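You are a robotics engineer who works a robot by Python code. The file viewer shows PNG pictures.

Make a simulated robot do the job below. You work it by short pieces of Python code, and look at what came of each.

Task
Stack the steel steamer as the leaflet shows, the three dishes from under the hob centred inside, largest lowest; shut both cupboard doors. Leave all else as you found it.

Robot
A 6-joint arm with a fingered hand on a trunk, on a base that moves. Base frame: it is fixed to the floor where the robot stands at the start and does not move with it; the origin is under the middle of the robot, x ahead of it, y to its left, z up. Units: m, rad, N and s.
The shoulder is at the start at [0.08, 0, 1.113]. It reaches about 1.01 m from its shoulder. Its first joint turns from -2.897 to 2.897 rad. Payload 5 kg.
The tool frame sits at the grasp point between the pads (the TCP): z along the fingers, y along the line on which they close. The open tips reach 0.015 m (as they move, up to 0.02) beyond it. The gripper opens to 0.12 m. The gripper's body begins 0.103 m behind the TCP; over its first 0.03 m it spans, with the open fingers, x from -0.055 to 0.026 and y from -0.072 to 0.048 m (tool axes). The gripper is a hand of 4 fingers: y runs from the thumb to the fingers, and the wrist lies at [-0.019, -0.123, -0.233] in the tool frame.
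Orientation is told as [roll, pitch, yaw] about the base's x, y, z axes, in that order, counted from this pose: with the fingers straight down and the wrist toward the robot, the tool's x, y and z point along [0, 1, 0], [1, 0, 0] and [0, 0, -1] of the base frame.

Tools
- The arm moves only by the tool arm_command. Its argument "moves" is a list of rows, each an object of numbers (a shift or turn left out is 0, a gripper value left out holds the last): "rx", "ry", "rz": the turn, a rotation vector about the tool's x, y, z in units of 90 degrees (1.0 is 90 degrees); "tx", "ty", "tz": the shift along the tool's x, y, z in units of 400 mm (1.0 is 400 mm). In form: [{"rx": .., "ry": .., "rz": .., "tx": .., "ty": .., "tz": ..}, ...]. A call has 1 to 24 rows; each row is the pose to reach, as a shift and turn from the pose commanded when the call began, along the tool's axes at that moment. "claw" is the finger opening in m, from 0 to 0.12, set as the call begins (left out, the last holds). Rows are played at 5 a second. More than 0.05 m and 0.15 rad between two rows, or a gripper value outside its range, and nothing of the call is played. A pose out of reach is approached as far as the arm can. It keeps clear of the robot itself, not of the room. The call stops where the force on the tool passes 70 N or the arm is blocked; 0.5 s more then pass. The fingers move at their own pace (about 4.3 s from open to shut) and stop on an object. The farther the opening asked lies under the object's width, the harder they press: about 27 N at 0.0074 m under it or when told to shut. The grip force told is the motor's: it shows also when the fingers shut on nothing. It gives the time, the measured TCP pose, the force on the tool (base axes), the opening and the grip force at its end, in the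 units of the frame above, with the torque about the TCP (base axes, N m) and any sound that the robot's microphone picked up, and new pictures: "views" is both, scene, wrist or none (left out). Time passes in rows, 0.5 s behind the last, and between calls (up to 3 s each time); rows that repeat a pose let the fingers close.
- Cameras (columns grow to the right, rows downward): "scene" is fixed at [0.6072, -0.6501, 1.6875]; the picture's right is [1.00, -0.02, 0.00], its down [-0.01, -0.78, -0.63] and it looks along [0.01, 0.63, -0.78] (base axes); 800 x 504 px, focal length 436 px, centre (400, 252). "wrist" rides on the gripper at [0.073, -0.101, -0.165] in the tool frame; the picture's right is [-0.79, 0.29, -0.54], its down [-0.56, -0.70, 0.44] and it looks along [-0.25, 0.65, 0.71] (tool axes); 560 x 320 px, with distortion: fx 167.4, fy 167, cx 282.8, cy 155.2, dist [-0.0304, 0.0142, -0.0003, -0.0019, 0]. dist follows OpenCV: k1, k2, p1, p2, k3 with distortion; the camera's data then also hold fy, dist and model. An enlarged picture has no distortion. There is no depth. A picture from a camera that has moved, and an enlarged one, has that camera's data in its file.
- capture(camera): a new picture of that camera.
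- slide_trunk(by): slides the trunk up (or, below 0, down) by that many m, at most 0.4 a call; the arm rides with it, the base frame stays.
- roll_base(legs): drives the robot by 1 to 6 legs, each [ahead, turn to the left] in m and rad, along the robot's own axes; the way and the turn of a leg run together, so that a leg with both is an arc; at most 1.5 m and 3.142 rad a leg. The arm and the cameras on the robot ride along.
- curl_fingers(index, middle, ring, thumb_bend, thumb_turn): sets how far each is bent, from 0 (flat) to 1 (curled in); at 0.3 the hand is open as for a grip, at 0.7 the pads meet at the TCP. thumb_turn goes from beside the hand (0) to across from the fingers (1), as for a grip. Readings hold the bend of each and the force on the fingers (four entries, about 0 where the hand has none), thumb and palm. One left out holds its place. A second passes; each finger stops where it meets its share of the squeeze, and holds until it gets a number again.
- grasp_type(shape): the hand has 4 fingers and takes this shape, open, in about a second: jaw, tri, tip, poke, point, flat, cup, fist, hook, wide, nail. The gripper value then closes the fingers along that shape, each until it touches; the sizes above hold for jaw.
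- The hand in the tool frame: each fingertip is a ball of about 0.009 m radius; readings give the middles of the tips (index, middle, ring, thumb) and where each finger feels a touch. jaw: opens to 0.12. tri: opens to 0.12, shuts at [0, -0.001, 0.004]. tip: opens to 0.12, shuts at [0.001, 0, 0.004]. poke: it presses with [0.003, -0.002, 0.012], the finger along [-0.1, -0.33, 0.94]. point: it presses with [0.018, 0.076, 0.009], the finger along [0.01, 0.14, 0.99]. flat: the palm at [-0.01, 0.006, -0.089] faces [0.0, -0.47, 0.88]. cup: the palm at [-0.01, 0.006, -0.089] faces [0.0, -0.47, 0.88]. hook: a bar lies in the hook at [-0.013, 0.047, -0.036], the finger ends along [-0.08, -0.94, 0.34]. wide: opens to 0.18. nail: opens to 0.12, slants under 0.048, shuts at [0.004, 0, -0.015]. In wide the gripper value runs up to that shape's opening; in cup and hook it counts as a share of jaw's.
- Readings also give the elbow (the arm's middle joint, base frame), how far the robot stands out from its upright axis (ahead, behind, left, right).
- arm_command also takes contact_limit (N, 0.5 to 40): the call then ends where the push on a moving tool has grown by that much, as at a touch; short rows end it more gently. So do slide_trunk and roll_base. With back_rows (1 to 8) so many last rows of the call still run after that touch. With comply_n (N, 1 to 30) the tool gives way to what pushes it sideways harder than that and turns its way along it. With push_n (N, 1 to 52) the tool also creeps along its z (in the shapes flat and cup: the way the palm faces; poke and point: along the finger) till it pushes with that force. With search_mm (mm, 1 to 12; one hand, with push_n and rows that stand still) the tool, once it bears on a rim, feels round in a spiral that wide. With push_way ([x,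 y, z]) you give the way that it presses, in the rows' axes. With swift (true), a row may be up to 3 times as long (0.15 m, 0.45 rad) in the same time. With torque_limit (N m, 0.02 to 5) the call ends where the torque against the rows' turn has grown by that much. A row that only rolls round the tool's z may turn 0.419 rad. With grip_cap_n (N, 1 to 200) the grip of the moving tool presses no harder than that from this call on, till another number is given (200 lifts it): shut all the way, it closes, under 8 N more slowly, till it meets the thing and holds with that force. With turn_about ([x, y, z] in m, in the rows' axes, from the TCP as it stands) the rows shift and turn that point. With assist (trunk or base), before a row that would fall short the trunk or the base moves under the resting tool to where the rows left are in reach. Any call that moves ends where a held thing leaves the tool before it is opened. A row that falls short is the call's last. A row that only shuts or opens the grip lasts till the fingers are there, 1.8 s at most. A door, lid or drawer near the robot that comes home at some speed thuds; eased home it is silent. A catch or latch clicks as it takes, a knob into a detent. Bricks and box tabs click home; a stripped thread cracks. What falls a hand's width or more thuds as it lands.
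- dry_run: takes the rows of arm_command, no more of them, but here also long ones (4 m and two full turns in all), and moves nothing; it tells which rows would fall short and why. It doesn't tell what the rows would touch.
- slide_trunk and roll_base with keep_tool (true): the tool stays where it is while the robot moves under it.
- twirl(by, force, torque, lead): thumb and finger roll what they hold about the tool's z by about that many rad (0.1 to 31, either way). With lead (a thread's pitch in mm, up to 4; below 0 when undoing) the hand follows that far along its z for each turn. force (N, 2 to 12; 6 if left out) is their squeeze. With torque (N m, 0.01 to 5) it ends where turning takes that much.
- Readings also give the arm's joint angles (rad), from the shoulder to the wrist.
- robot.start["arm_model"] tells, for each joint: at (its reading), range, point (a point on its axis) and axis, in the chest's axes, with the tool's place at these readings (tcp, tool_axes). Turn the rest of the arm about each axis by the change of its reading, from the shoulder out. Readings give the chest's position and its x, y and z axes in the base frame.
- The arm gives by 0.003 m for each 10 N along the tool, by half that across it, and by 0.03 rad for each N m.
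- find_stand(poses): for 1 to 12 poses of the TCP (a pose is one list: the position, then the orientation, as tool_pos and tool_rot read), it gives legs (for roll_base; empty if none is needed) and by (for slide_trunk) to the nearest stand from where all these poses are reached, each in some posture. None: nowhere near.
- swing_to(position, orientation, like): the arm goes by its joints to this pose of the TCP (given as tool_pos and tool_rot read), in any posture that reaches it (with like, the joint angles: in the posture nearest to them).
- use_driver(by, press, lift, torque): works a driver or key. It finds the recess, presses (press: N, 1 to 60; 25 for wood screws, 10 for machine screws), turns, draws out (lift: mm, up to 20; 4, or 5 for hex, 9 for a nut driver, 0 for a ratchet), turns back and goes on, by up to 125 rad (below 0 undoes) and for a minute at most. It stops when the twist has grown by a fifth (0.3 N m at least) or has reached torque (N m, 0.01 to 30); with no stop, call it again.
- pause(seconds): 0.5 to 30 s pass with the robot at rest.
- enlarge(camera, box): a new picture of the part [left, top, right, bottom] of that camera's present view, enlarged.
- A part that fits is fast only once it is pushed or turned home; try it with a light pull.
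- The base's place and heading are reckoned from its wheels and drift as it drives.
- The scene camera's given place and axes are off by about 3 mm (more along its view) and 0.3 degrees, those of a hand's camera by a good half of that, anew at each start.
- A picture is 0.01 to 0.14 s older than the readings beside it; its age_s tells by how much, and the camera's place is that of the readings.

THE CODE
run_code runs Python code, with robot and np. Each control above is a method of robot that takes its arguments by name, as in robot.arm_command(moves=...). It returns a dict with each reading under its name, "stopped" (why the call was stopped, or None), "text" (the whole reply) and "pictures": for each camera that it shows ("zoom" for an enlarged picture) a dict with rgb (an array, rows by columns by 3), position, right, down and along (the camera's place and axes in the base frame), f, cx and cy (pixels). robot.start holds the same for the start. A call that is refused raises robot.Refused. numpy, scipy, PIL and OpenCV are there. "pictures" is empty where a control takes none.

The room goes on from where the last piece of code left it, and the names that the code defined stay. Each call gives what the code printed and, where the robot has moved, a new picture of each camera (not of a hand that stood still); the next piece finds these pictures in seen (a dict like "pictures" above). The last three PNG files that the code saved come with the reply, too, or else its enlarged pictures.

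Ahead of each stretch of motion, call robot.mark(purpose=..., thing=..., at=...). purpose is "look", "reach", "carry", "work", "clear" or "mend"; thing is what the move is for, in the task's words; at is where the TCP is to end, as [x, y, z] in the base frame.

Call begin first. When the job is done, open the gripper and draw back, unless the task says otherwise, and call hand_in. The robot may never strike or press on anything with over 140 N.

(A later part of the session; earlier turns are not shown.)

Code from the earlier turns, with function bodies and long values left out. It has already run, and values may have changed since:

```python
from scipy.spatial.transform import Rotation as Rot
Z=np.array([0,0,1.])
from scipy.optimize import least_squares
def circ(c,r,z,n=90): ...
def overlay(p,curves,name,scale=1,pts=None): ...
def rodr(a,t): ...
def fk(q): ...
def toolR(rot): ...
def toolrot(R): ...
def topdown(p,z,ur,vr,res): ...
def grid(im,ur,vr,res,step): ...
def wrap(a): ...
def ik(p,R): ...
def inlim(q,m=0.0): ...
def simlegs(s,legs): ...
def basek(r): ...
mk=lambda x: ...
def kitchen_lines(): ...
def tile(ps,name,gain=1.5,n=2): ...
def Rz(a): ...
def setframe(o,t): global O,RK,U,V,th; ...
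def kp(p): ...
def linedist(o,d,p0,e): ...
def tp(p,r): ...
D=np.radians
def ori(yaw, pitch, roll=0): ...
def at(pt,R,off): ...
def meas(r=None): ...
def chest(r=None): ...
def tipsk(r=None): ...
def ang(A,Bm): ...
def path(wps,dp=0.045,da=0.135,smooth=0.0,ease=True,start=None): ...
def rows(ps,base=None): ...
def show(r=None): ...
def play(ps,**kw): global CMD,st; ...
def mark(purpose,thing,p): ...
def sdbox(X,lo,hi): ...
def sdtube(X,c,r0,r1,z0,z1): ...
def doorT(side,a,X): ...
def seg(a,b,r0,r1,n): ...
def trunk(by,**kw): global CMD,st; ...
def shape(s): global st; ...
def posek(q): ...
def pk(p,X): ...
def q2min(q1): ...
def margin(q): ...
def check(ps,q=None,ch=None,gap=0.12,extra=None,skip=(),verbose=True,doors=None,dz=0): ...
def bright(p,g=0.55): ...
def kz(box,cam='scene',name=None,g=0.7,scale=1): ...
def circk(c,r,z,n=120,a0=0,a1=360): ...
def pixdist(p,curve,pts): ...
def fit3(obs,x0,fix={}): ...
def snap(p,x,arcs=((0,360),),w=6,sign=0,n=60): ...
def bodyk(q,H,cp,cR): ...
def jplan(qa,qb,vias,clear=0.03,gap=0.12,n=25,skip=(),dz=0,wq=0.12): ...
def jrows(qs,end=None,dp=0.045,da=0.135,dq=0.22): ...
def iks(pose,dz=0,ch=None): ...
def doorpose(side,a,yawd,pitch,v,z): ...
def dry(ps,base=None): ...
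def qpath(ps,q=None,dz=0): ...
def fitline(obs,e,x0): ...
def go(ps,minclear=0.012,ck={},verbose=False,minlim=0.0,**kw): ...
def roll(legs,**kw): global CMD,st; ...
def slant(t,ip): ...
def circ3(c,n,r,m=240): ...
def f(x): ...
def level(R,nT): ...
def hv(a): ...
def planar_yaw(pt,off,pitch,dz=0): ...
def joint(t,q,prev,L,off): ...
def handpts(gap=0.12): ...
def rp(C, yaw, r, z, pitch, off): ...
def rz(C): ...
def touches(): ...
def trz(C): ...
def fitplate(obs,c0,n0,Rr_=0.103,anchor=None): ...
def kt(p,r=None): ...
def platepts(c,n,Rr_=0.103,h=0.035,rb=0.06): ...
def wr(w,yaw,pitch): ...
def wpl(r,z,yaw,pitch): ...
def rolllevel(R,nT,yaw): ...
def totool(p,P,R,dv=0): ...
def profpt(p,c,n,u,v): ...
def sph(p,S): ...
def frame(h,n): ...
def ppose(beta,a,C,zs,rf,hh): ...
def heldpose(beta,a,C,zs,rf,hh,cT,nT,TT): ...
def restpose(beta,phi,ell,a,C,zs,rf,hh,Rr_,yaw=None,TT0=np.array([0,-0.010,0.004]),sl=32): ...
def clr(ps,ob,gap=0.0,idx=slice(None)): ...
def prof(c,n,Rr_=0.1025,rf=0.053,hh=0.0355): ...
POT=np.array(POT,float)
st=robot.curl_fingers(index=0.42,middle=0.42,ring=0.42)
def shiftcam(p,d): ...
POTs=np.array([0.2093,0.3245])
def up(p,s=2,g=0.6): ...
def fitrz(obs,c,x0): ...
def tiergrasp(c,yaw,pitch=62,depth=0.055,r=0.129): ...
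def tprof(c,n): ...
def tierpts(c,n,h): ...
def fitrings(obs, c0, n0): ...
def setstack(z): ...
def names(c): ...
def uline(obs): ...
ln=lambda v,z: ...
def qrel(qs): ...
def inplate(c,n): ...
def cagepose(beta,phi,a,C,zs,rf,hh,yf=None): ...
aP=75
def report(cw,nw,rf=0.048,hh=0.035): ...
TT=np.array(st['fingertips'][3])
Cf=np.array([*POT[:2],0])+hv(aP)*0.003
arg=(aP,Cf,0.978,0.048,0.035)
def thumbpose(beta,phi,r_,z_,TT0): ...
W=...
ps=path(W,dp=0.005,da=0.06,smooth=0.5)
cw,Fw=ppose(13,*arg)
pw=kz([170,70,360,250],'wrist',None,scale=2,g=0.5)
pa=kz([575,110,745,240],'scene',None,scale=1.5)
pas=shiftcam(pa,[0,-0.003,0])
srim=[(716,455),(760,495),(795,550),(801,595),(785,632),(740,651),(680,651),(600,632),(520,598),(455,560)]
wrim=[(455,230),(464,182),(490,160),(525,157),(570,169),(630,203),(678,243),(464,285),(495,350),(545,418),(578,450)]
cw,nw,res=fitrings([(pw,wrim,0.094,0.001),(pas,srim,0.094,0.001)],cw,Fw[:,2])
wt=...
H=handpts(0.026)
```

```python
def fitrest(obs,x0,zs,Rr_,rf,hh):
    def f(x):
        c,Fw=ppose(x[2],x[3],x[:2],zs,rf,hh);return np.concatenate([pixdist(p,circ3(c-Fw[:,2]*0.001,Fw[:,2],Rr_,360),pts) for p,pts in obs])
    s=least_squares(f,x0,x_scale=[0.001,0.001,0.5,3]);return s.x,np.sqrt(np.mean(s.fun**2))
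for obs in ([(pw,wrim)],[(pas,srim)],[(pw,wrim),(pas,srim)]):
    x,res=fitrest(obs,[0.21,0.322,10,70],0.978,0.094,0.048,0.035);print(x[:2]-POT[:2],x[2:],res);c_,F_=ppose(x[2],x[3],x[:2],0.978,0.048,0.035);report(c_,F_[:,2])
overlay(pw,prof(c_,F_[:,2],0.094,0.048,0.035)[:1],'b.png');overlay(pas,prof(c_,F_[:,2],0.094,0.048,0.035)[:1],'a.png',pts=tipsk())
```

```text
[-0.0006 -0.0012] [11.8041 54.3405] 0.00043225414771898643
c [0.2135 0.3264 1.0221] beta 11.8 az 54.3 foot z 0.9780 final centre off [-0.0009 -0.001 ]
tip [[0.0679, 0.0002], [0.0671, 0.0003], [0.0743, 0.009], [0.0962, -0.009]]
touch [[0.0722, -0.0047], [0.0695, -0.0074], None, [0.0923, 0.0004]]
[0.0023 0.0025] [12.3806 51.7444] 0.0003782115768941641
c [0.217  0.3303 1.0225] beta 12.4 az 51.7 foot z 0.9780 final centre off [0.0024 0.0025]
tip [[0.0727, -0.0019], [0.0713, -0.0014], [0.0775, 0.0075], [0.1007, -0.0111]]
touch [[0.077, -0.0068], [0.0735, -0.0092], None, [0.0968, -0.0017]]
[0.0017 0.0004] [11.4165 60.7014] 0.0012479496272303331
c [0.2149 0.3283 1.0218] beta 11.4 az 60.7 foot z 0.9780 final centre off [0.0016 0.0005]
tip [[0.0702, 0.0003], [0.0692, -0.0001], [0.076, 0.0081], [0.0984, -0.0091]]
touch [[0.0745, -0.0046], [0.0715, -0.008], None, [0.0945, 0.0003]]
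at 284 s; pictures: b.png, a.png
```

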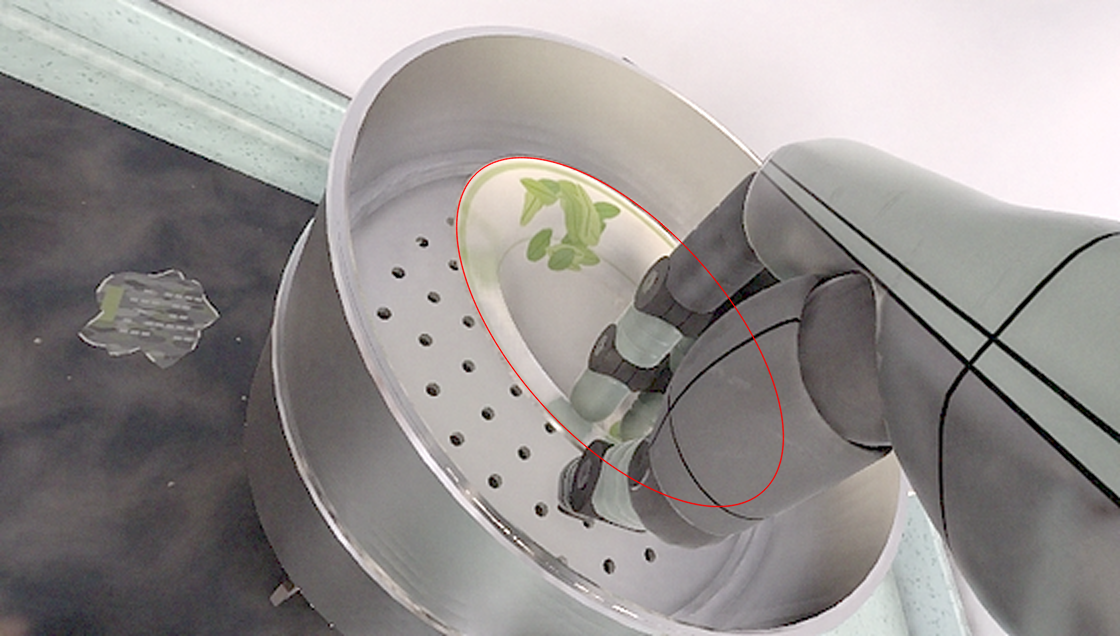

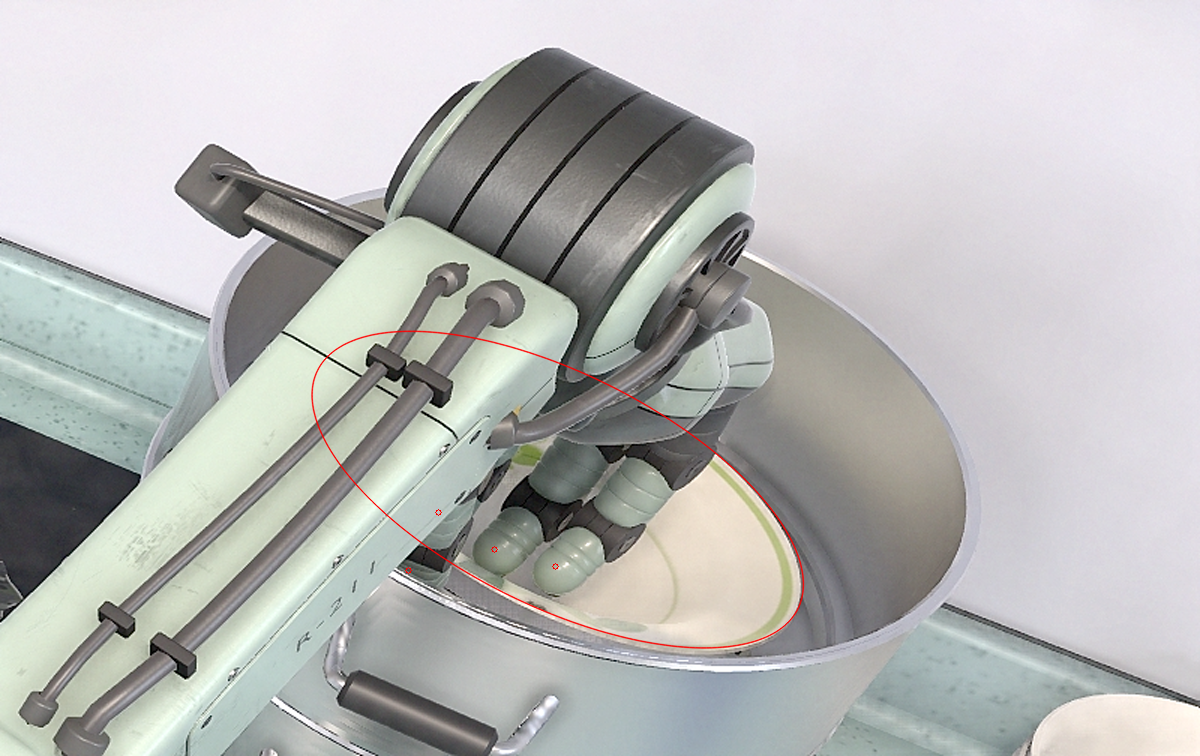

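```python
Cf=np.array([*POT[:2],0])+hv(aP)*0.001;arg=(aP,Cf,0.978,0.048,0.035)
W=[thumbpose(8.5,90,0.0985,-0.009,[-0.0005,-0.019,0.004]),thumbpose(4,96,0.100,-0.008,[-0.0005,-0.0205,0.004]),thumbpose(0,100,0.101,-0.0075,[-0.0005,-0.022,0.004])]
for w in W: print(w[0],clr(w,'pot',0.02))
CMD=meas();ps=path(W,dp=0.004,da=0.05,smooth=0.5)
go(ps,ck=dict(gap=0.02),minclear=0.002,contact_limit=8,claw=0.0125)
print(st['fingertips']);P,R=meas();rz(np.array([*POT[:2],0]));trz(np.array([*POT[:2],0]))
pw=kz([180,45,380,255],'wrist',None,scale=2,g=0.5);overlay(pw,[circk(POT,0.094,1.012),circk(POT,0.1277,1.06)],'b.png')
pa=kz([575,110,745,240],'scene',None,scale=1.5);overlay(pa,[circk(POTs,0.094,1.0125)],'a.png')
```

```text
[0.1899 0.2506 1.0294] (0.0073, 54)
[0.1892 0.2478 1.0171] (0.0062, 54)
[0.1887 0.2461 1.0056] (0.0059, 52)
rows 11 clear 0.006 lim 0.61 step 0.04 every row is in reach
t 286.4 stop: stopped in row 8: the force on the tool changed by as much as was asked; the commanded pose now lies on the row's line, as far along as the tool got | p [0.1889 0.2475 1.0216] err mm [ 0.2  1.4 16. ] deg [ 3.86 -1.44  0.23] F [-1.7 -1.3  3.6] T [ 0.01 -0.02  0.03] gap 0.0119 grip 0.1 ff [0.3, 3.1, 0.0, 0.1, 3.8, 0.1] q [0.227, 0.967, 0.0, 0.977, -0.005, -1.401, -0.005] chest z 1.3779
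   > touch: [-, [-0.0191, 0.0139, 0.0153], -, [0.0021, -0.0078, 0.0069]]
   > joints allow a turn about the tool's z of: [0.873, -0.698]
   > stopped in row 8: the force on the tool changed by as much as was asked; the commanded pose now lies on the row's line, as far along as the tool got
[[0.0076, 0.0161, 0.0049], [-0.0132, 0.0174, 0.0041], [-0.0352, 0.0163, -0.0004], [0.001, -0.0166, 0.0038]]
tips r,z [[0.0613, 1.015], [0.0606, 1.0158], [0.0691, 1.0206], [0.0932, 1.0195]] [[0.0076, 0.0161, 0.0049], [-0.0132, 0.0174, 0.0041], [-0.0352, 0.0163, -0.0004], [0.001, -0.0166, 0.0038]]
touch r,z [None, (0.0665, 1.0051), None, (0.0848, 1.0155)]
at 286 s; pictures: scene, wrist, b.png, a.png
```

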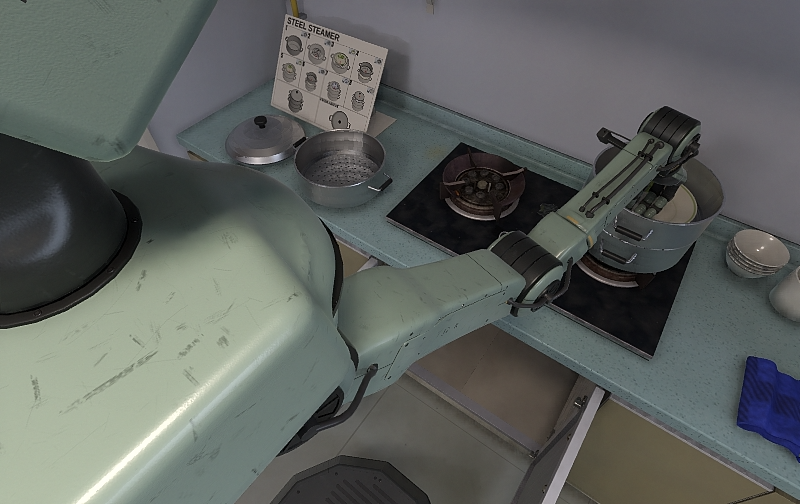

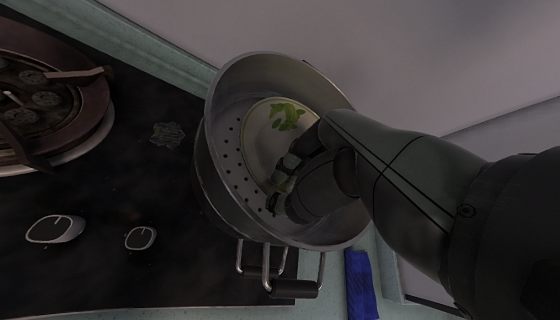

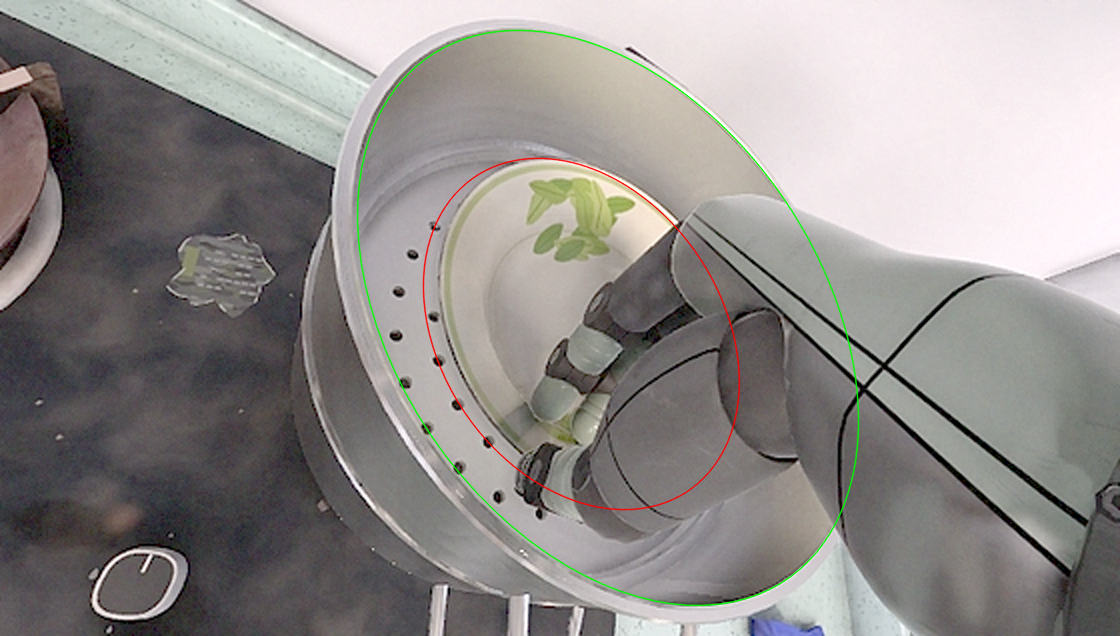

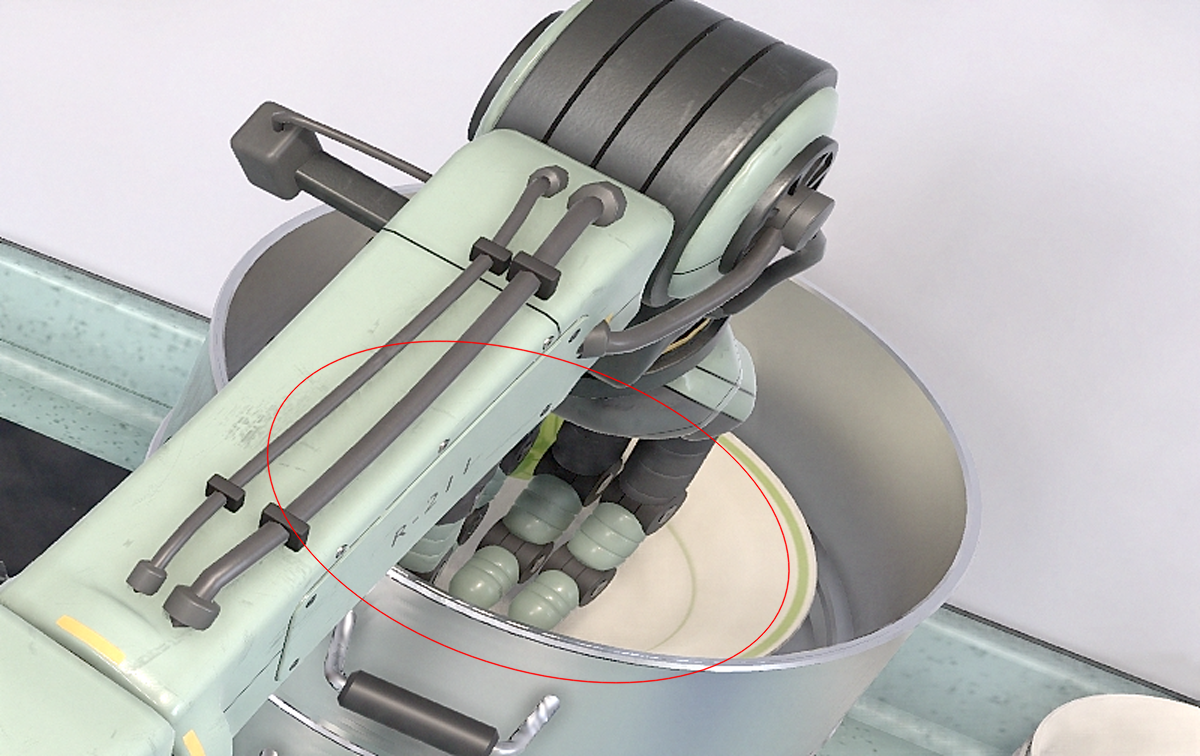

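```python
wrim=[(440,280),(450,222),(485,180),(540,160),(590,167),(640,194),(680,226),(448,340),(478,402),(522,453)]
srim=[(733,434),(775,475),(806,525),(817,575),(805,622),(772,657)]
wt=[(358,215),(372,125),(425,57),(510,28),(600,47),(700,108),(775,190),(378,345),(440,460),(540,558),(680,606),(780,585),(845,505),(858,420)]
xp,r_=fit3([(pw,wt)],[*POT[:2],1.061,0.1277],{3:0.1277});print(xp,r_)
xq,r_=fit3([(pw,wrim)],[*POT[:2],1.012,0.094],{3:0.094,2:xp[2]-0.0485});print(xq,r_,xq[:2]-xp[:2])
xs,r_=fit3([(pa,srim)],[*POT[:2],1.012,0.094],{3:0.094,2:1.0125});print(xs,r_,xs[:2]-POTs)
```

```text
[0.2086 0.3198 1.06   0.1277] 0.0006409516294567561
[0.2157 0.3245 1.0115 0.094 ] 0.000755870239501265 [0.0071 0.0047]
[0.2189 0.3287 1.0125 0.094 ] 0.000447767550944922 [0.0096 0.0042]
at 286 s; pictures: none, as the robot has not moved
```

```python
TT=np.array(st['fingertips'][3]);C0=np.array([0.209,0.3203,1.0005]);Rn=ori(74,89)
CMD=meas();t0=tipsk()[3]
w0=at(t0+[-0.002,0.008,0.005],ori(75,94),TT);w1=at(C0+hv(216)*0.049+Z*0.019,Rn,TT);w2=at(C0+hv(208)*0.045+Z*0.001,Rn,TT);w3=at(C0+hv(208)*0.058,Rn,TT)
ps=path([w0,w1,w2],dp=0.012,smooth=0.5)+path([w3],dp=0.0027,start=w2,ease=False)
T_=np.array(st['fingertips'])
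for p_,R_ in ps:
    X=p_+T_@R_.T;print(np.round(np.c_[np.linalg.norm(X[:,:2]-xq[:2],axis=1),X[:,2]-1.012],4).tolist())
mark('work','medium dish',w3[0])
go(ps,minclear=0.002,ck=dict(gap=0.0125))
rz(C0);trz(C0)
pw=kz([180,45,380,255],'wrist',None,scale=2,g=0.5);overlay(pw,[circk(C0,0.094,1.012),circk(C0,0.1277,1.06)],'b.png')
pa=kz([575,110,745,240],'scene',None,scale=1.5);overlay(pa,[circk(POTs,0.094,1.0125)],'a.png')
```

```text
[[0.0627, 0.0064], [0.0594, 0.0072], [0.0655, 0.0118], [0.0936, 0.0102]]
[[0.0547, 0.0087], [0.0489, 0.0094], [0.0541, 0.0139], [0.0842, 0.0116]]
[[0.0481, 0.0083], [0.039, 0.009], [0.0425, 0.0136], [0.0753, 0.0105]]
[[0.0438, 0.0078], [0.0304, 0.0086], [0.0309, 0.0131], [0.0673, 0.0094]]
[[0.0426, 0.0071], [0.0248, 0.0079], [0.0195, 0.0124], [0.0606, 0.0081]]
[[0.0436, 0.0018], [0.0233, 0.0026], [0.0101, 0.0071], [0.0559, 0.0023]]
[[0.0442, -0.0067], [0.0234, -0.0059], [0.0061, -0.0014], [0.0538, -0.0061]]
[[0.0445, -0.011], [0.0237, -0.0102], [0.0045, -0.0057], [0.0529, -0.0105]]
[[0.0466, -0.0112], [0.0258, -0.0104], [0.0069, -0.0059], [0.0555, -0.0107]]
[[0.0487, -0.0114], [0.028, -0.0106], [0.0095, -0.0061], [0.0581, -0.0109]]
[[0.0508, -0.0116], [0.0303, -0.0108], [0.012, -0.0063], [0.0607, -0.0111]]
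[[0.053, -0.0118], [0.0326, -0.011], [0.0146, -0.0065], [0.0633, -0.0113]]
[[0.0553, -0.012], [0.035, -0.0112], [0.0172, -0.0067], [0.0659, -0.0115]]
rows 13 clear 0.013 lim 0.60 step 0.07 every row is in reach
t 289.5 stop: None | p [0.1645 0.3087 1.0055] err mm [ 1.2 -0.   0.9] deg [-0.36  0.28 -0.37] F [1.7 0.8 4. ] T [ 0.02 -0.03 -0.04] gap 0.0111 grip 0.2 ff [2.3, 0.0, 0.0, 0.1, 2.1, 0.0] q [0.169, 1.054, 0.0, 0.709, -0.056, -1.108, 0.094] chest z 1.3779
   > touch: [[0.0115, 0.015, 0.0165], -, -, [-0.0081, -0.017, 0.0135]]
   > joints allow a turn about the tool's z of: [0.524, -0.524]
tips r,z [[0.0486, 1.0009], [0.0261, 1.0007], [0.0085, 1.006], [0.055, 1.0021]] [[0.0083, 0.0144, 0.0048], [-0.015, 0.0146, 0.0049], [-0.0352, 0.0163, -0.0004], [-0.0004, -0.015, 0.0032]]
touch r,z [(0.0517, 0.9892), None, None, (0.0513, 0.9918)]
at 289 s; pictures: scene, wrist, b.png, a.png
```

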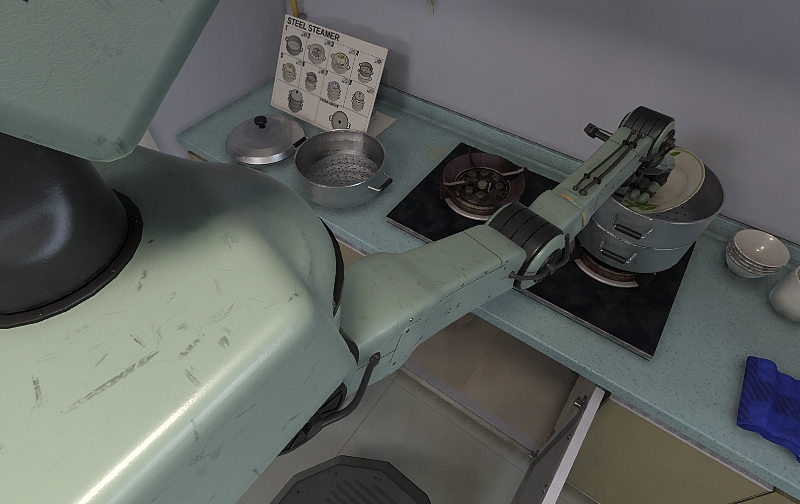

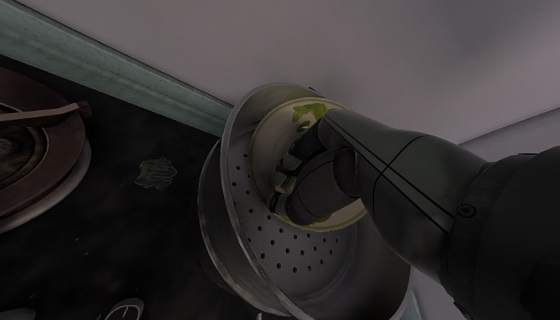

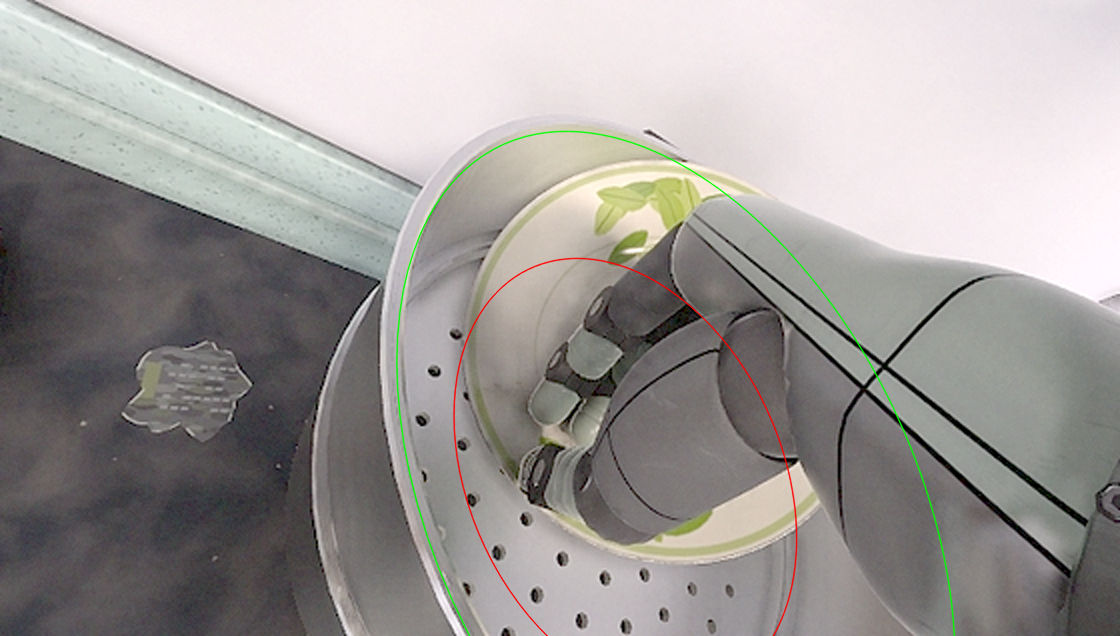

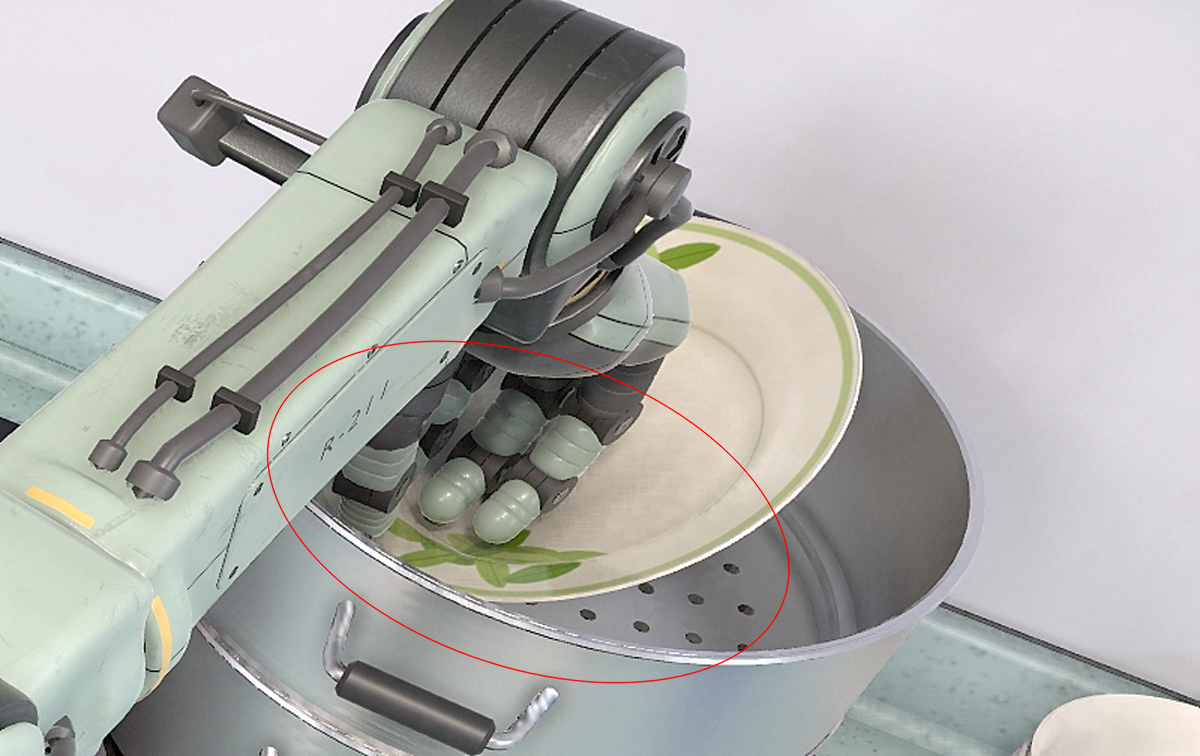

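```python
pas=shiftcam(pa,[-0.001,-0.004,0])
srim=[(693,215),(760,234),(820,274),(855,325),(860,385),(835,450),(775,515),(700,561),(610,593),(520,603),(470,597)]
wrim=[(465,370),(473,290),(510,220),(570,176),(650,160),(720,170),(775,197),(477,430),(505,478),(560,527),(620,556),(690,564),(760,547),(820,502)]
n0=Rot.from_rotvec(np.cross(Z,hv(220))*D(35)).apply(Z)
cw,nw,res=fitrings([(pw,wrim,0.094,0.001),(pas,srim,0.094,0.001)],np.array([0.215,0.335,1.035]),n0);report(cw,nw);print(res)
rim=circ3(cw,nw,0.094);print('rim z',rim[:,2].min(),rim[:,2].max(),'max r',np.linalg.norm(rim[:,:2]-POT[:2],axis=1).max(),'corner z',circ3(cw-nw*0.0262,nw,0.0635)[:,2].min())
overlay(pw,prof(cw,nw,0.094,0.048,0.035),'b.png');overlay(pas,prof(cw,nw,0.094,0.048,0.035)+[circk(POT,0.1277,1.061),circk(POT,0.1325,0.985)],'a.png')
```

```text
c [0.2036 0.3579 1.0341] beta 32.9 az -142.5 foot z 0.9787 final centre off [0.0155 0.053 ]
tip [[0.0636, 0.0015], [0.0553, -0.0062], [0.0511, -0.009], [0.0823, 0.0127]]
touch [[0.0711, -0.0076], None, None, [0.0876, 0.0024]]
0.0006061271593657729
rim z 0.9831397066210205 1.0851274453741862 max r 0.12937600114959638 corner z 0.9776766518006131
at 289 s; pictures: b.png, a.png
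```

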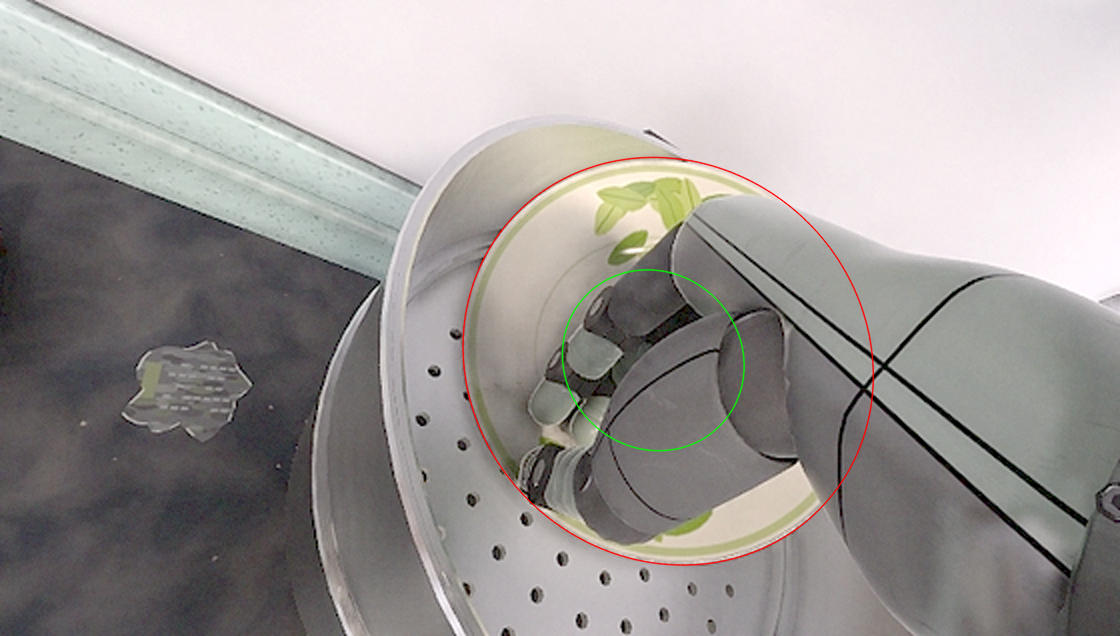

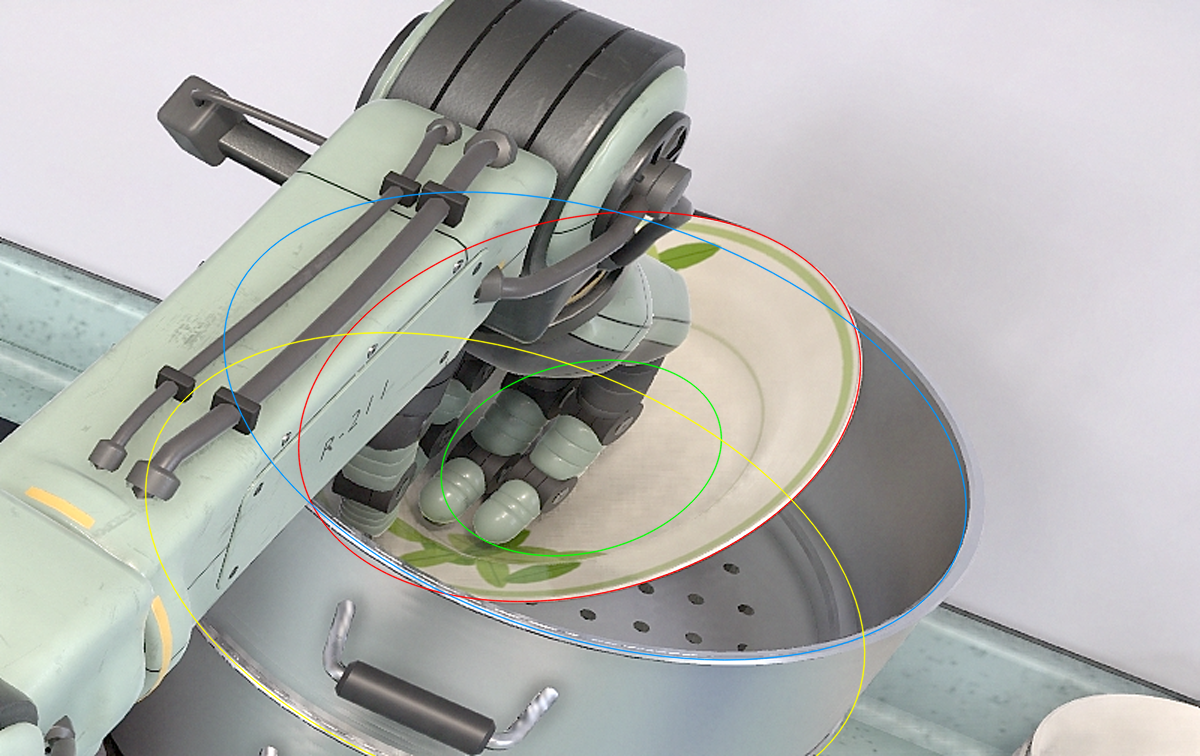

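```python
P,R=CMD=meas();cT=R.T@(cw-P);nT=R.T@nw
mark('mend','medium dish',P+[-0.0155,-0.053,0.03])
ps=path([(P+[-0.007,-0.022,-0.0005],R)],dp=0.004)
go(ps,minclear=0.002,ck=dict(gap=0.0125),contact_limit=10)
P,R=meas();rz(C0);trz(C0)
pw=kz([180,45,380,255],'wrist',None,scale=2,g=0.5);overlay(kt(pw),prof(cT,nT,0.094)[:1],'b.png')
pa=kz([575,110,745,240],'scene',None,scale=1.5);pas=shiftcam(pa,[-0.001,-0.004,0]);overlay(pas,prof(P+R@cT,R@nT,0.094)[:1],'a.png')
```

```text
rows 8 clear 0.014 lim 0.70 step 0.03 every row is in reach
t 291.5 stop: None | p [0.1582 0.2888 1.0057] err mm [0.7 2.1 0.7] deg [ 0.29 -0.03  0.06] F [1.9 2.1 4.3] T [ 0.1  -0.08 -0.01] gap 0.0129 grip 0.0 ff [6.7, 0.5, 1.3, 0.0, 0.0, 0.0] q [0.166, 0.956, 0.0, 0.909, -0.056, -1.21, 0.091] chest z 1.3779
   > touch: [[0.0115, 0.0158, 0.0152], [-0.0198, 0.0115, 0.0148], [-0.0402, 0.014, 0.0101], -]
   > joints allow a turn about the tool's z of: [0.873, -0.698]
tips r,z [[0.0558, 1.0009], [0.0389, 1.001], [0.0286, 1.0062], [0.073, 1.0018]] [[0.0076, 0.0151, 0.0051], [-0.015, 0.0146, 0.0049], [-0.0352, 0.0163, -0.0004], [0.0004, -0.0164, 0.0037]]
touch r,z [(0.0588, 0.9908), (0.0385, 0.991), (0.0304, 0.9957), None]
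at 291 s; pictures: scene, wrist, b.png, a.png
```

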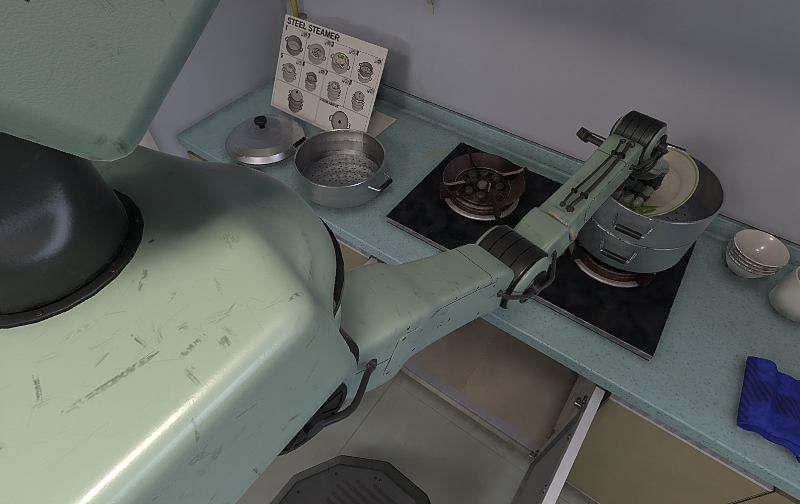

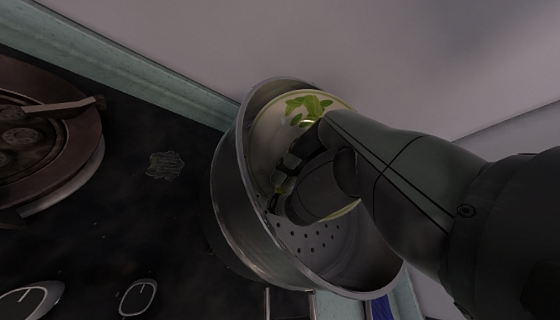

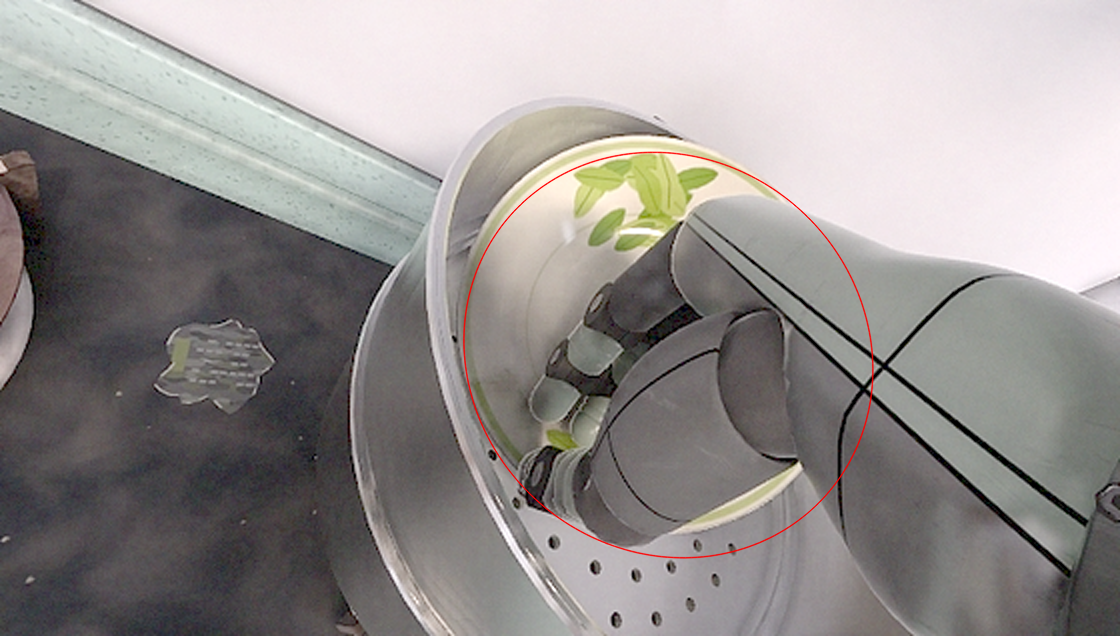

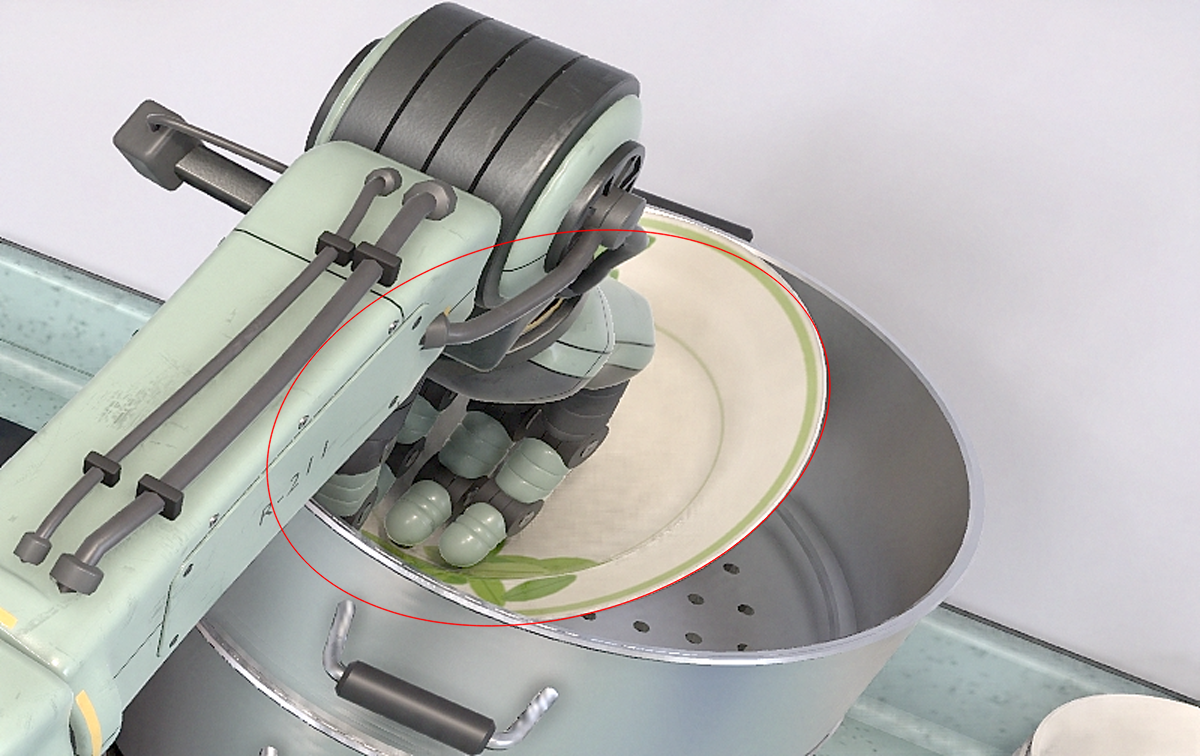

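```python
srim=[(645,213),(710,231),(775,267),(815,320),(828,385),(808,455),(750,530),(670,583),(570,617),(510,621)]
wrim=[(462,340),(472,260),(510,195),(570,151),(640,135),(710,151),(783,198),(472,405),(495,452),(665,535),(720,527),(770,502),(803,470)]
cw,nw,res=fitrings([(pw,wrim,0.094,0.001),(pas,srim,0.094,0.001)],P+R@cT,R@nT);report(cw,nw);print(res)
rim=circ3(cw,nw,0.094);print('rim z',rim[:,2].min(),rim[:,2].max(),'max r',np.linalg.norm(rim[:,:2]-POT[:2],axis=1).max())
print(tipsk()-[*POT[:2],0],clr((P,R),'pot',0.0125,slice(48,None)))
az=np.degrees(np.arctan2(nw[1],nw[0]));Fq=frame(hv(az),nw);print(np.degrees(np.arctan2(*((tipsk()-cw)@Fq)[:,[1,0]].T))+az)
```

```text
c [0.195  0.3472 1.033 ] beta 32.8 az -132.8 foot z 0.9776 final centre off [0.0035 0.046 ]
tip [[0.0659, 0.0042], [0.061, -0.0009], [0.0591, -0.0022], [0.0886, 0.0185]]
touch [[0.0724, -0.0037], [0.0684, -0.009], [0.0667, -0.0112], None]
0.000950923004696399
rim z 0.9821033486984074 1.0838370983161945 max r 0.12311349286477304
[[-0.0541 -0.0155  1.0009]
 [-0.0326 -0.0224  1.001 ]
 [-0.0127 -0.0265  1.0062]
 [-0.0561 -0.0478  1.0018]] (0.0155, 13)
[-133.5451 -114.0577  -94.0769 -119.9941]
at 291 s; pictures: none, as the robot has not moved
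```

```python
TF=np.array([-0.014,0.015,0.008]);P,R=CMD=meas();cT=R.T@(cw-P);nT=R.T@nw
w=at(P+R@TF+[0.005,-0.025,0.004],ori(74,99),TF)
ps=path([w],dp=0.004,da=0.04)
go(ps,minclear=0.002,ck=dict(gap=0.0125),contact_limit=10)
P,R=meas();rz(C0);trz(C0)
pw=kz([180,45,380,255],'wrist',None,scale=2,g=0.5);overlay(pw,[circk(C0,0.094,1.012)],'b.png')
pa=kz([575,110,745,240],'scene',None,scale=1.5);pas=shiftcam(pa,[-0.001,-0.004,0]);overlay(pas,[circk(C0,0.094,1.012)],'a.png')
```

```text
rows 8 clear 0.015 lim 0.66 step 0.02 every row is in reach
t 293.5 stop: None | p [0.1621 0.2619 1.0105] err mm [-1.6 -3.2 -1.6] deg [-0.01 -0.06 -0.19] F [1.6 1.7 2.9] T [ 0.06 -0.01 -0.03] gap 0.0136 grip 0.1 ff [5.4, 0.2, 0.0, 0.0, 0.0, 0.0] q [0.185, 1.042, 0.0, 0.801, -0.031, -1.354, 0.063] chest z 1.3779
   > touch: [[0.0129, 0.0168, 0.0132], -, -, -]
   > joints allow a turn about the tool's z of: [0.698, -0.524]
tips r,z [[0.0653, 1.0034], [0.0568, 1.0046], [0.054, 1.0077], [0.0907, 1.0094]] [[0.0083, 0.0163, 0.0046], [-0.0146, 0.0149, 0.0036], [-0.0365, 0.0159, 0.0004], [0.0004, -0.0164, 0.0037]]
touch r,z [(0.0687, 0.9948), None, None, None]
at 294 s; pictures: scene, wrist, b.png, a.png
```

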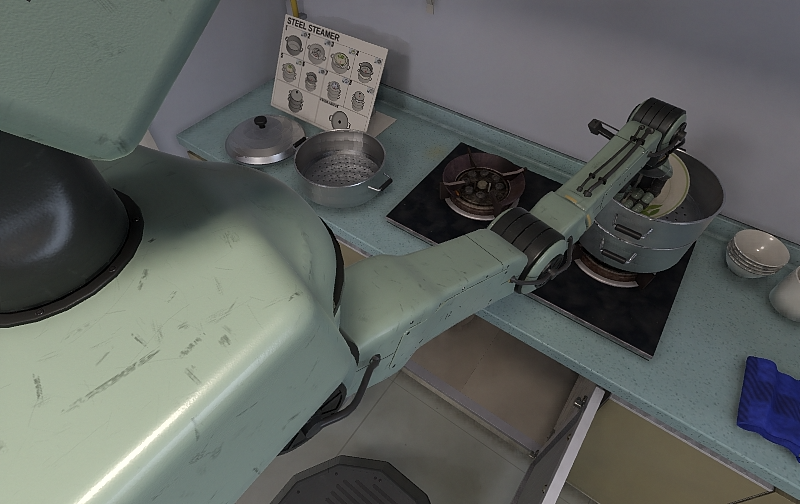

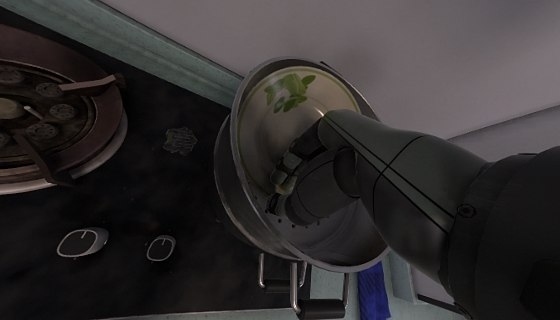

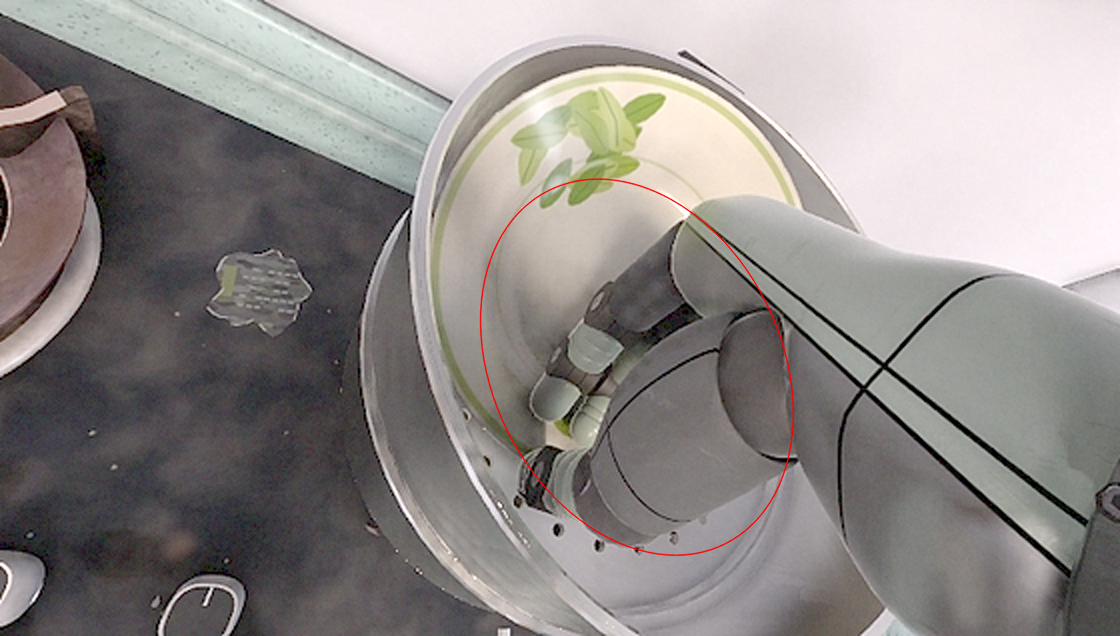

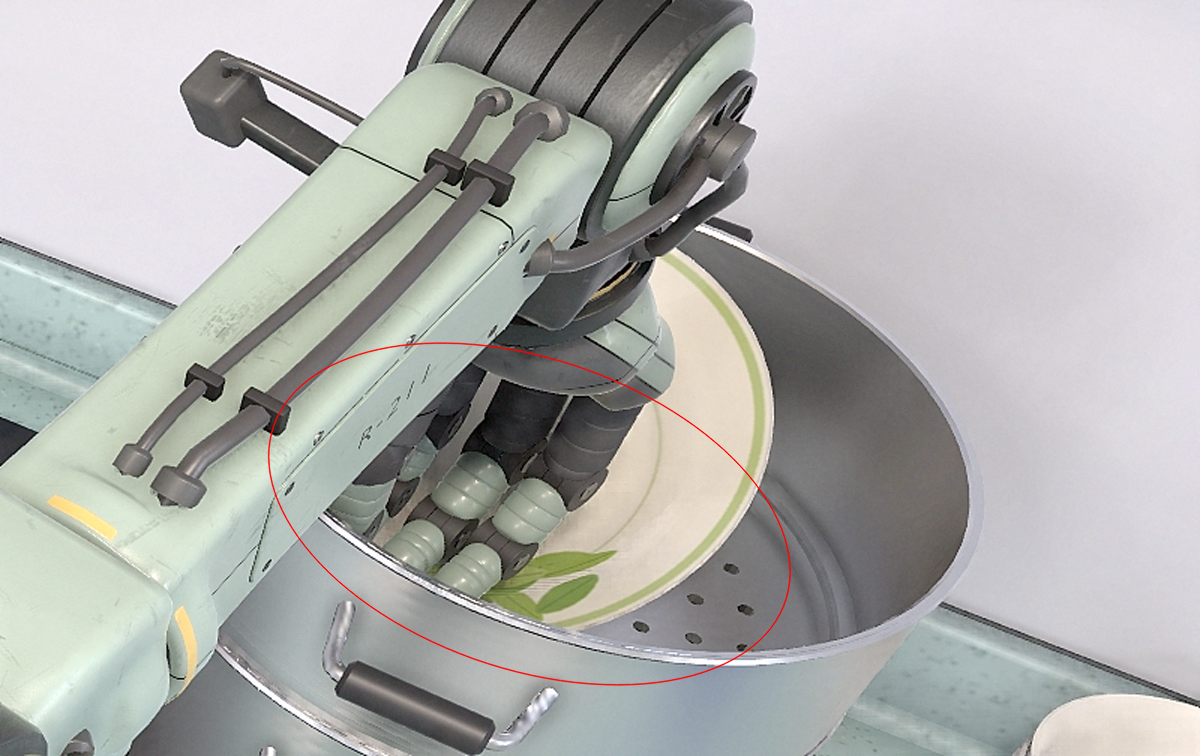

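```python
srim=[(675,249),(725,290),(760,350),(773,420),(762,490),(720,550),(655,600),(580,629)]
wrim=[(430,265),(440,195),(475,135),(530,89),(605,66),(680,79),(745,116),(785,165),(803,210),(440,340),(475,420),(515,463)]
cw,nw,res=fitrings([(pw,wrim,0.094,0.001),(pas,srim,0.094,0.001)],cw+[-0.015,-0.01,0],nw);report(cw,nw);print(res)
rim=circ3(cw,nw,0.094);print('rim z',rim[:,2].min(),rim[:,2].max(),'max r',np.linalg.norm(rim[:,:2]-POT[:2],axis=1).max())
print(tipsk()-[*POT[:2],0],clr((P,R),'pot',0.0125,slice(48,None)))
az=np.degrees(np.arctan2(nw[1],nw[0]));Fq=frame(hv(az),nw);print(np.degrees(np.arctan2(*((tipsk()-cw)@Fq)[:,[1,0]].T))+az)
```

```text
c [0.1819 0.3307 1.0372] beta 24.8 az -98.4 foot z 0.9853 final centre off [-0.0251  0.0287]
tip [[0.0656, -0.0078], [0.0674, -0.0048], [0.0731, -0.0015], [0.0919, 0.0115]]
touch [[0.0705, -0.0155], None, None, None]
0.0009505147042389291
rim z 0.9977229962018843 1.0766427137218002 max r 0.12288285095890988
[[-0.0509 -0.042   1.0034]
 [-0.0292 -0.0495  1.0046]
 [-0.0078 -0.0542  1.0077]
 [-0.0523 -0.0751  1.0094]] (0.0114, 4)
[-112.2161  -92.5578  -75.2183 -106.0281]
at 294 s; pictures: none, as the robot has not moved
```

```python
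x,res=fitrest([(pw,wrim),(pas,srim)],[0.185,0.35,25,-98],0.978,0.094,0.048,0.035);print(x[:2]-POT[:2],x[2:],res)
P,R=CMD=meas()
ps=path([(P+[-0.005,-0.006,0.010],R),(P+[-0.006,-0.008,0.018],R),(P+[-0.006,-0.008,0.026],R)],dp=0.0028,ease=False)
go(ps,minclear=0.002,ck=dict(gap=0.0125),contact_limit=10)
P,R=meas();rz(C0);trz(C0)
pw=kz([180,45,380,255],'wrist',None,scale=2,g=0.5);overlay(pw,[circk(C0,0.094,1.012),circk(C0,0.1277,1.06)],'b.png')
pa=kz([575,110,745,240],'scene',None,scale=1.5);pas=shiftcam(pa,[-0.001,-0.004,0]);overlay(pas,[circk(C0,0.094,1.012)],'a.png')
```

```text
[-0.0226  0.0349] [  28.3202 -102.8692] 0.0012663440237829214
rows 11 clear 0.005 lim 0.55 step 0.03 every row is in reach
t 296.2 stop: None | p [0.1563 0.2546 1.0343] err mm [ 0.2  0.7 -2.2] deg [-0.34  0.27  0.14] F [-0.4 -0.2  0.2] T [-0.02  0.01  0.01] gap 0.0117 grip 0.1 ff [0.0, 0.0, 0.1, 0.0, 0.1, 0.0] q [0.18, 1.03, 0.0, 0.901, -0.03, -1.449, 0.065] chest z 1.3779
   > joints allow a turn about the tool's z of: [0.873, -0.698]
tips r,z [[0.0745, 1.0271], [0.0661, 1.0274], [0.0622, 1.0312], [0.1001, 1.0333]] [[0.0083, 0.0163, 0.0046], [-0.0138, 0.0152, 0.0045], [-0.0365, 0.0159, 0.0004], [0.0004, -0.0164, 0.0037]]
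touch r,z [None, None, None, None]
at 296 s; pictures: scene, wrist, b.png, a.png
```

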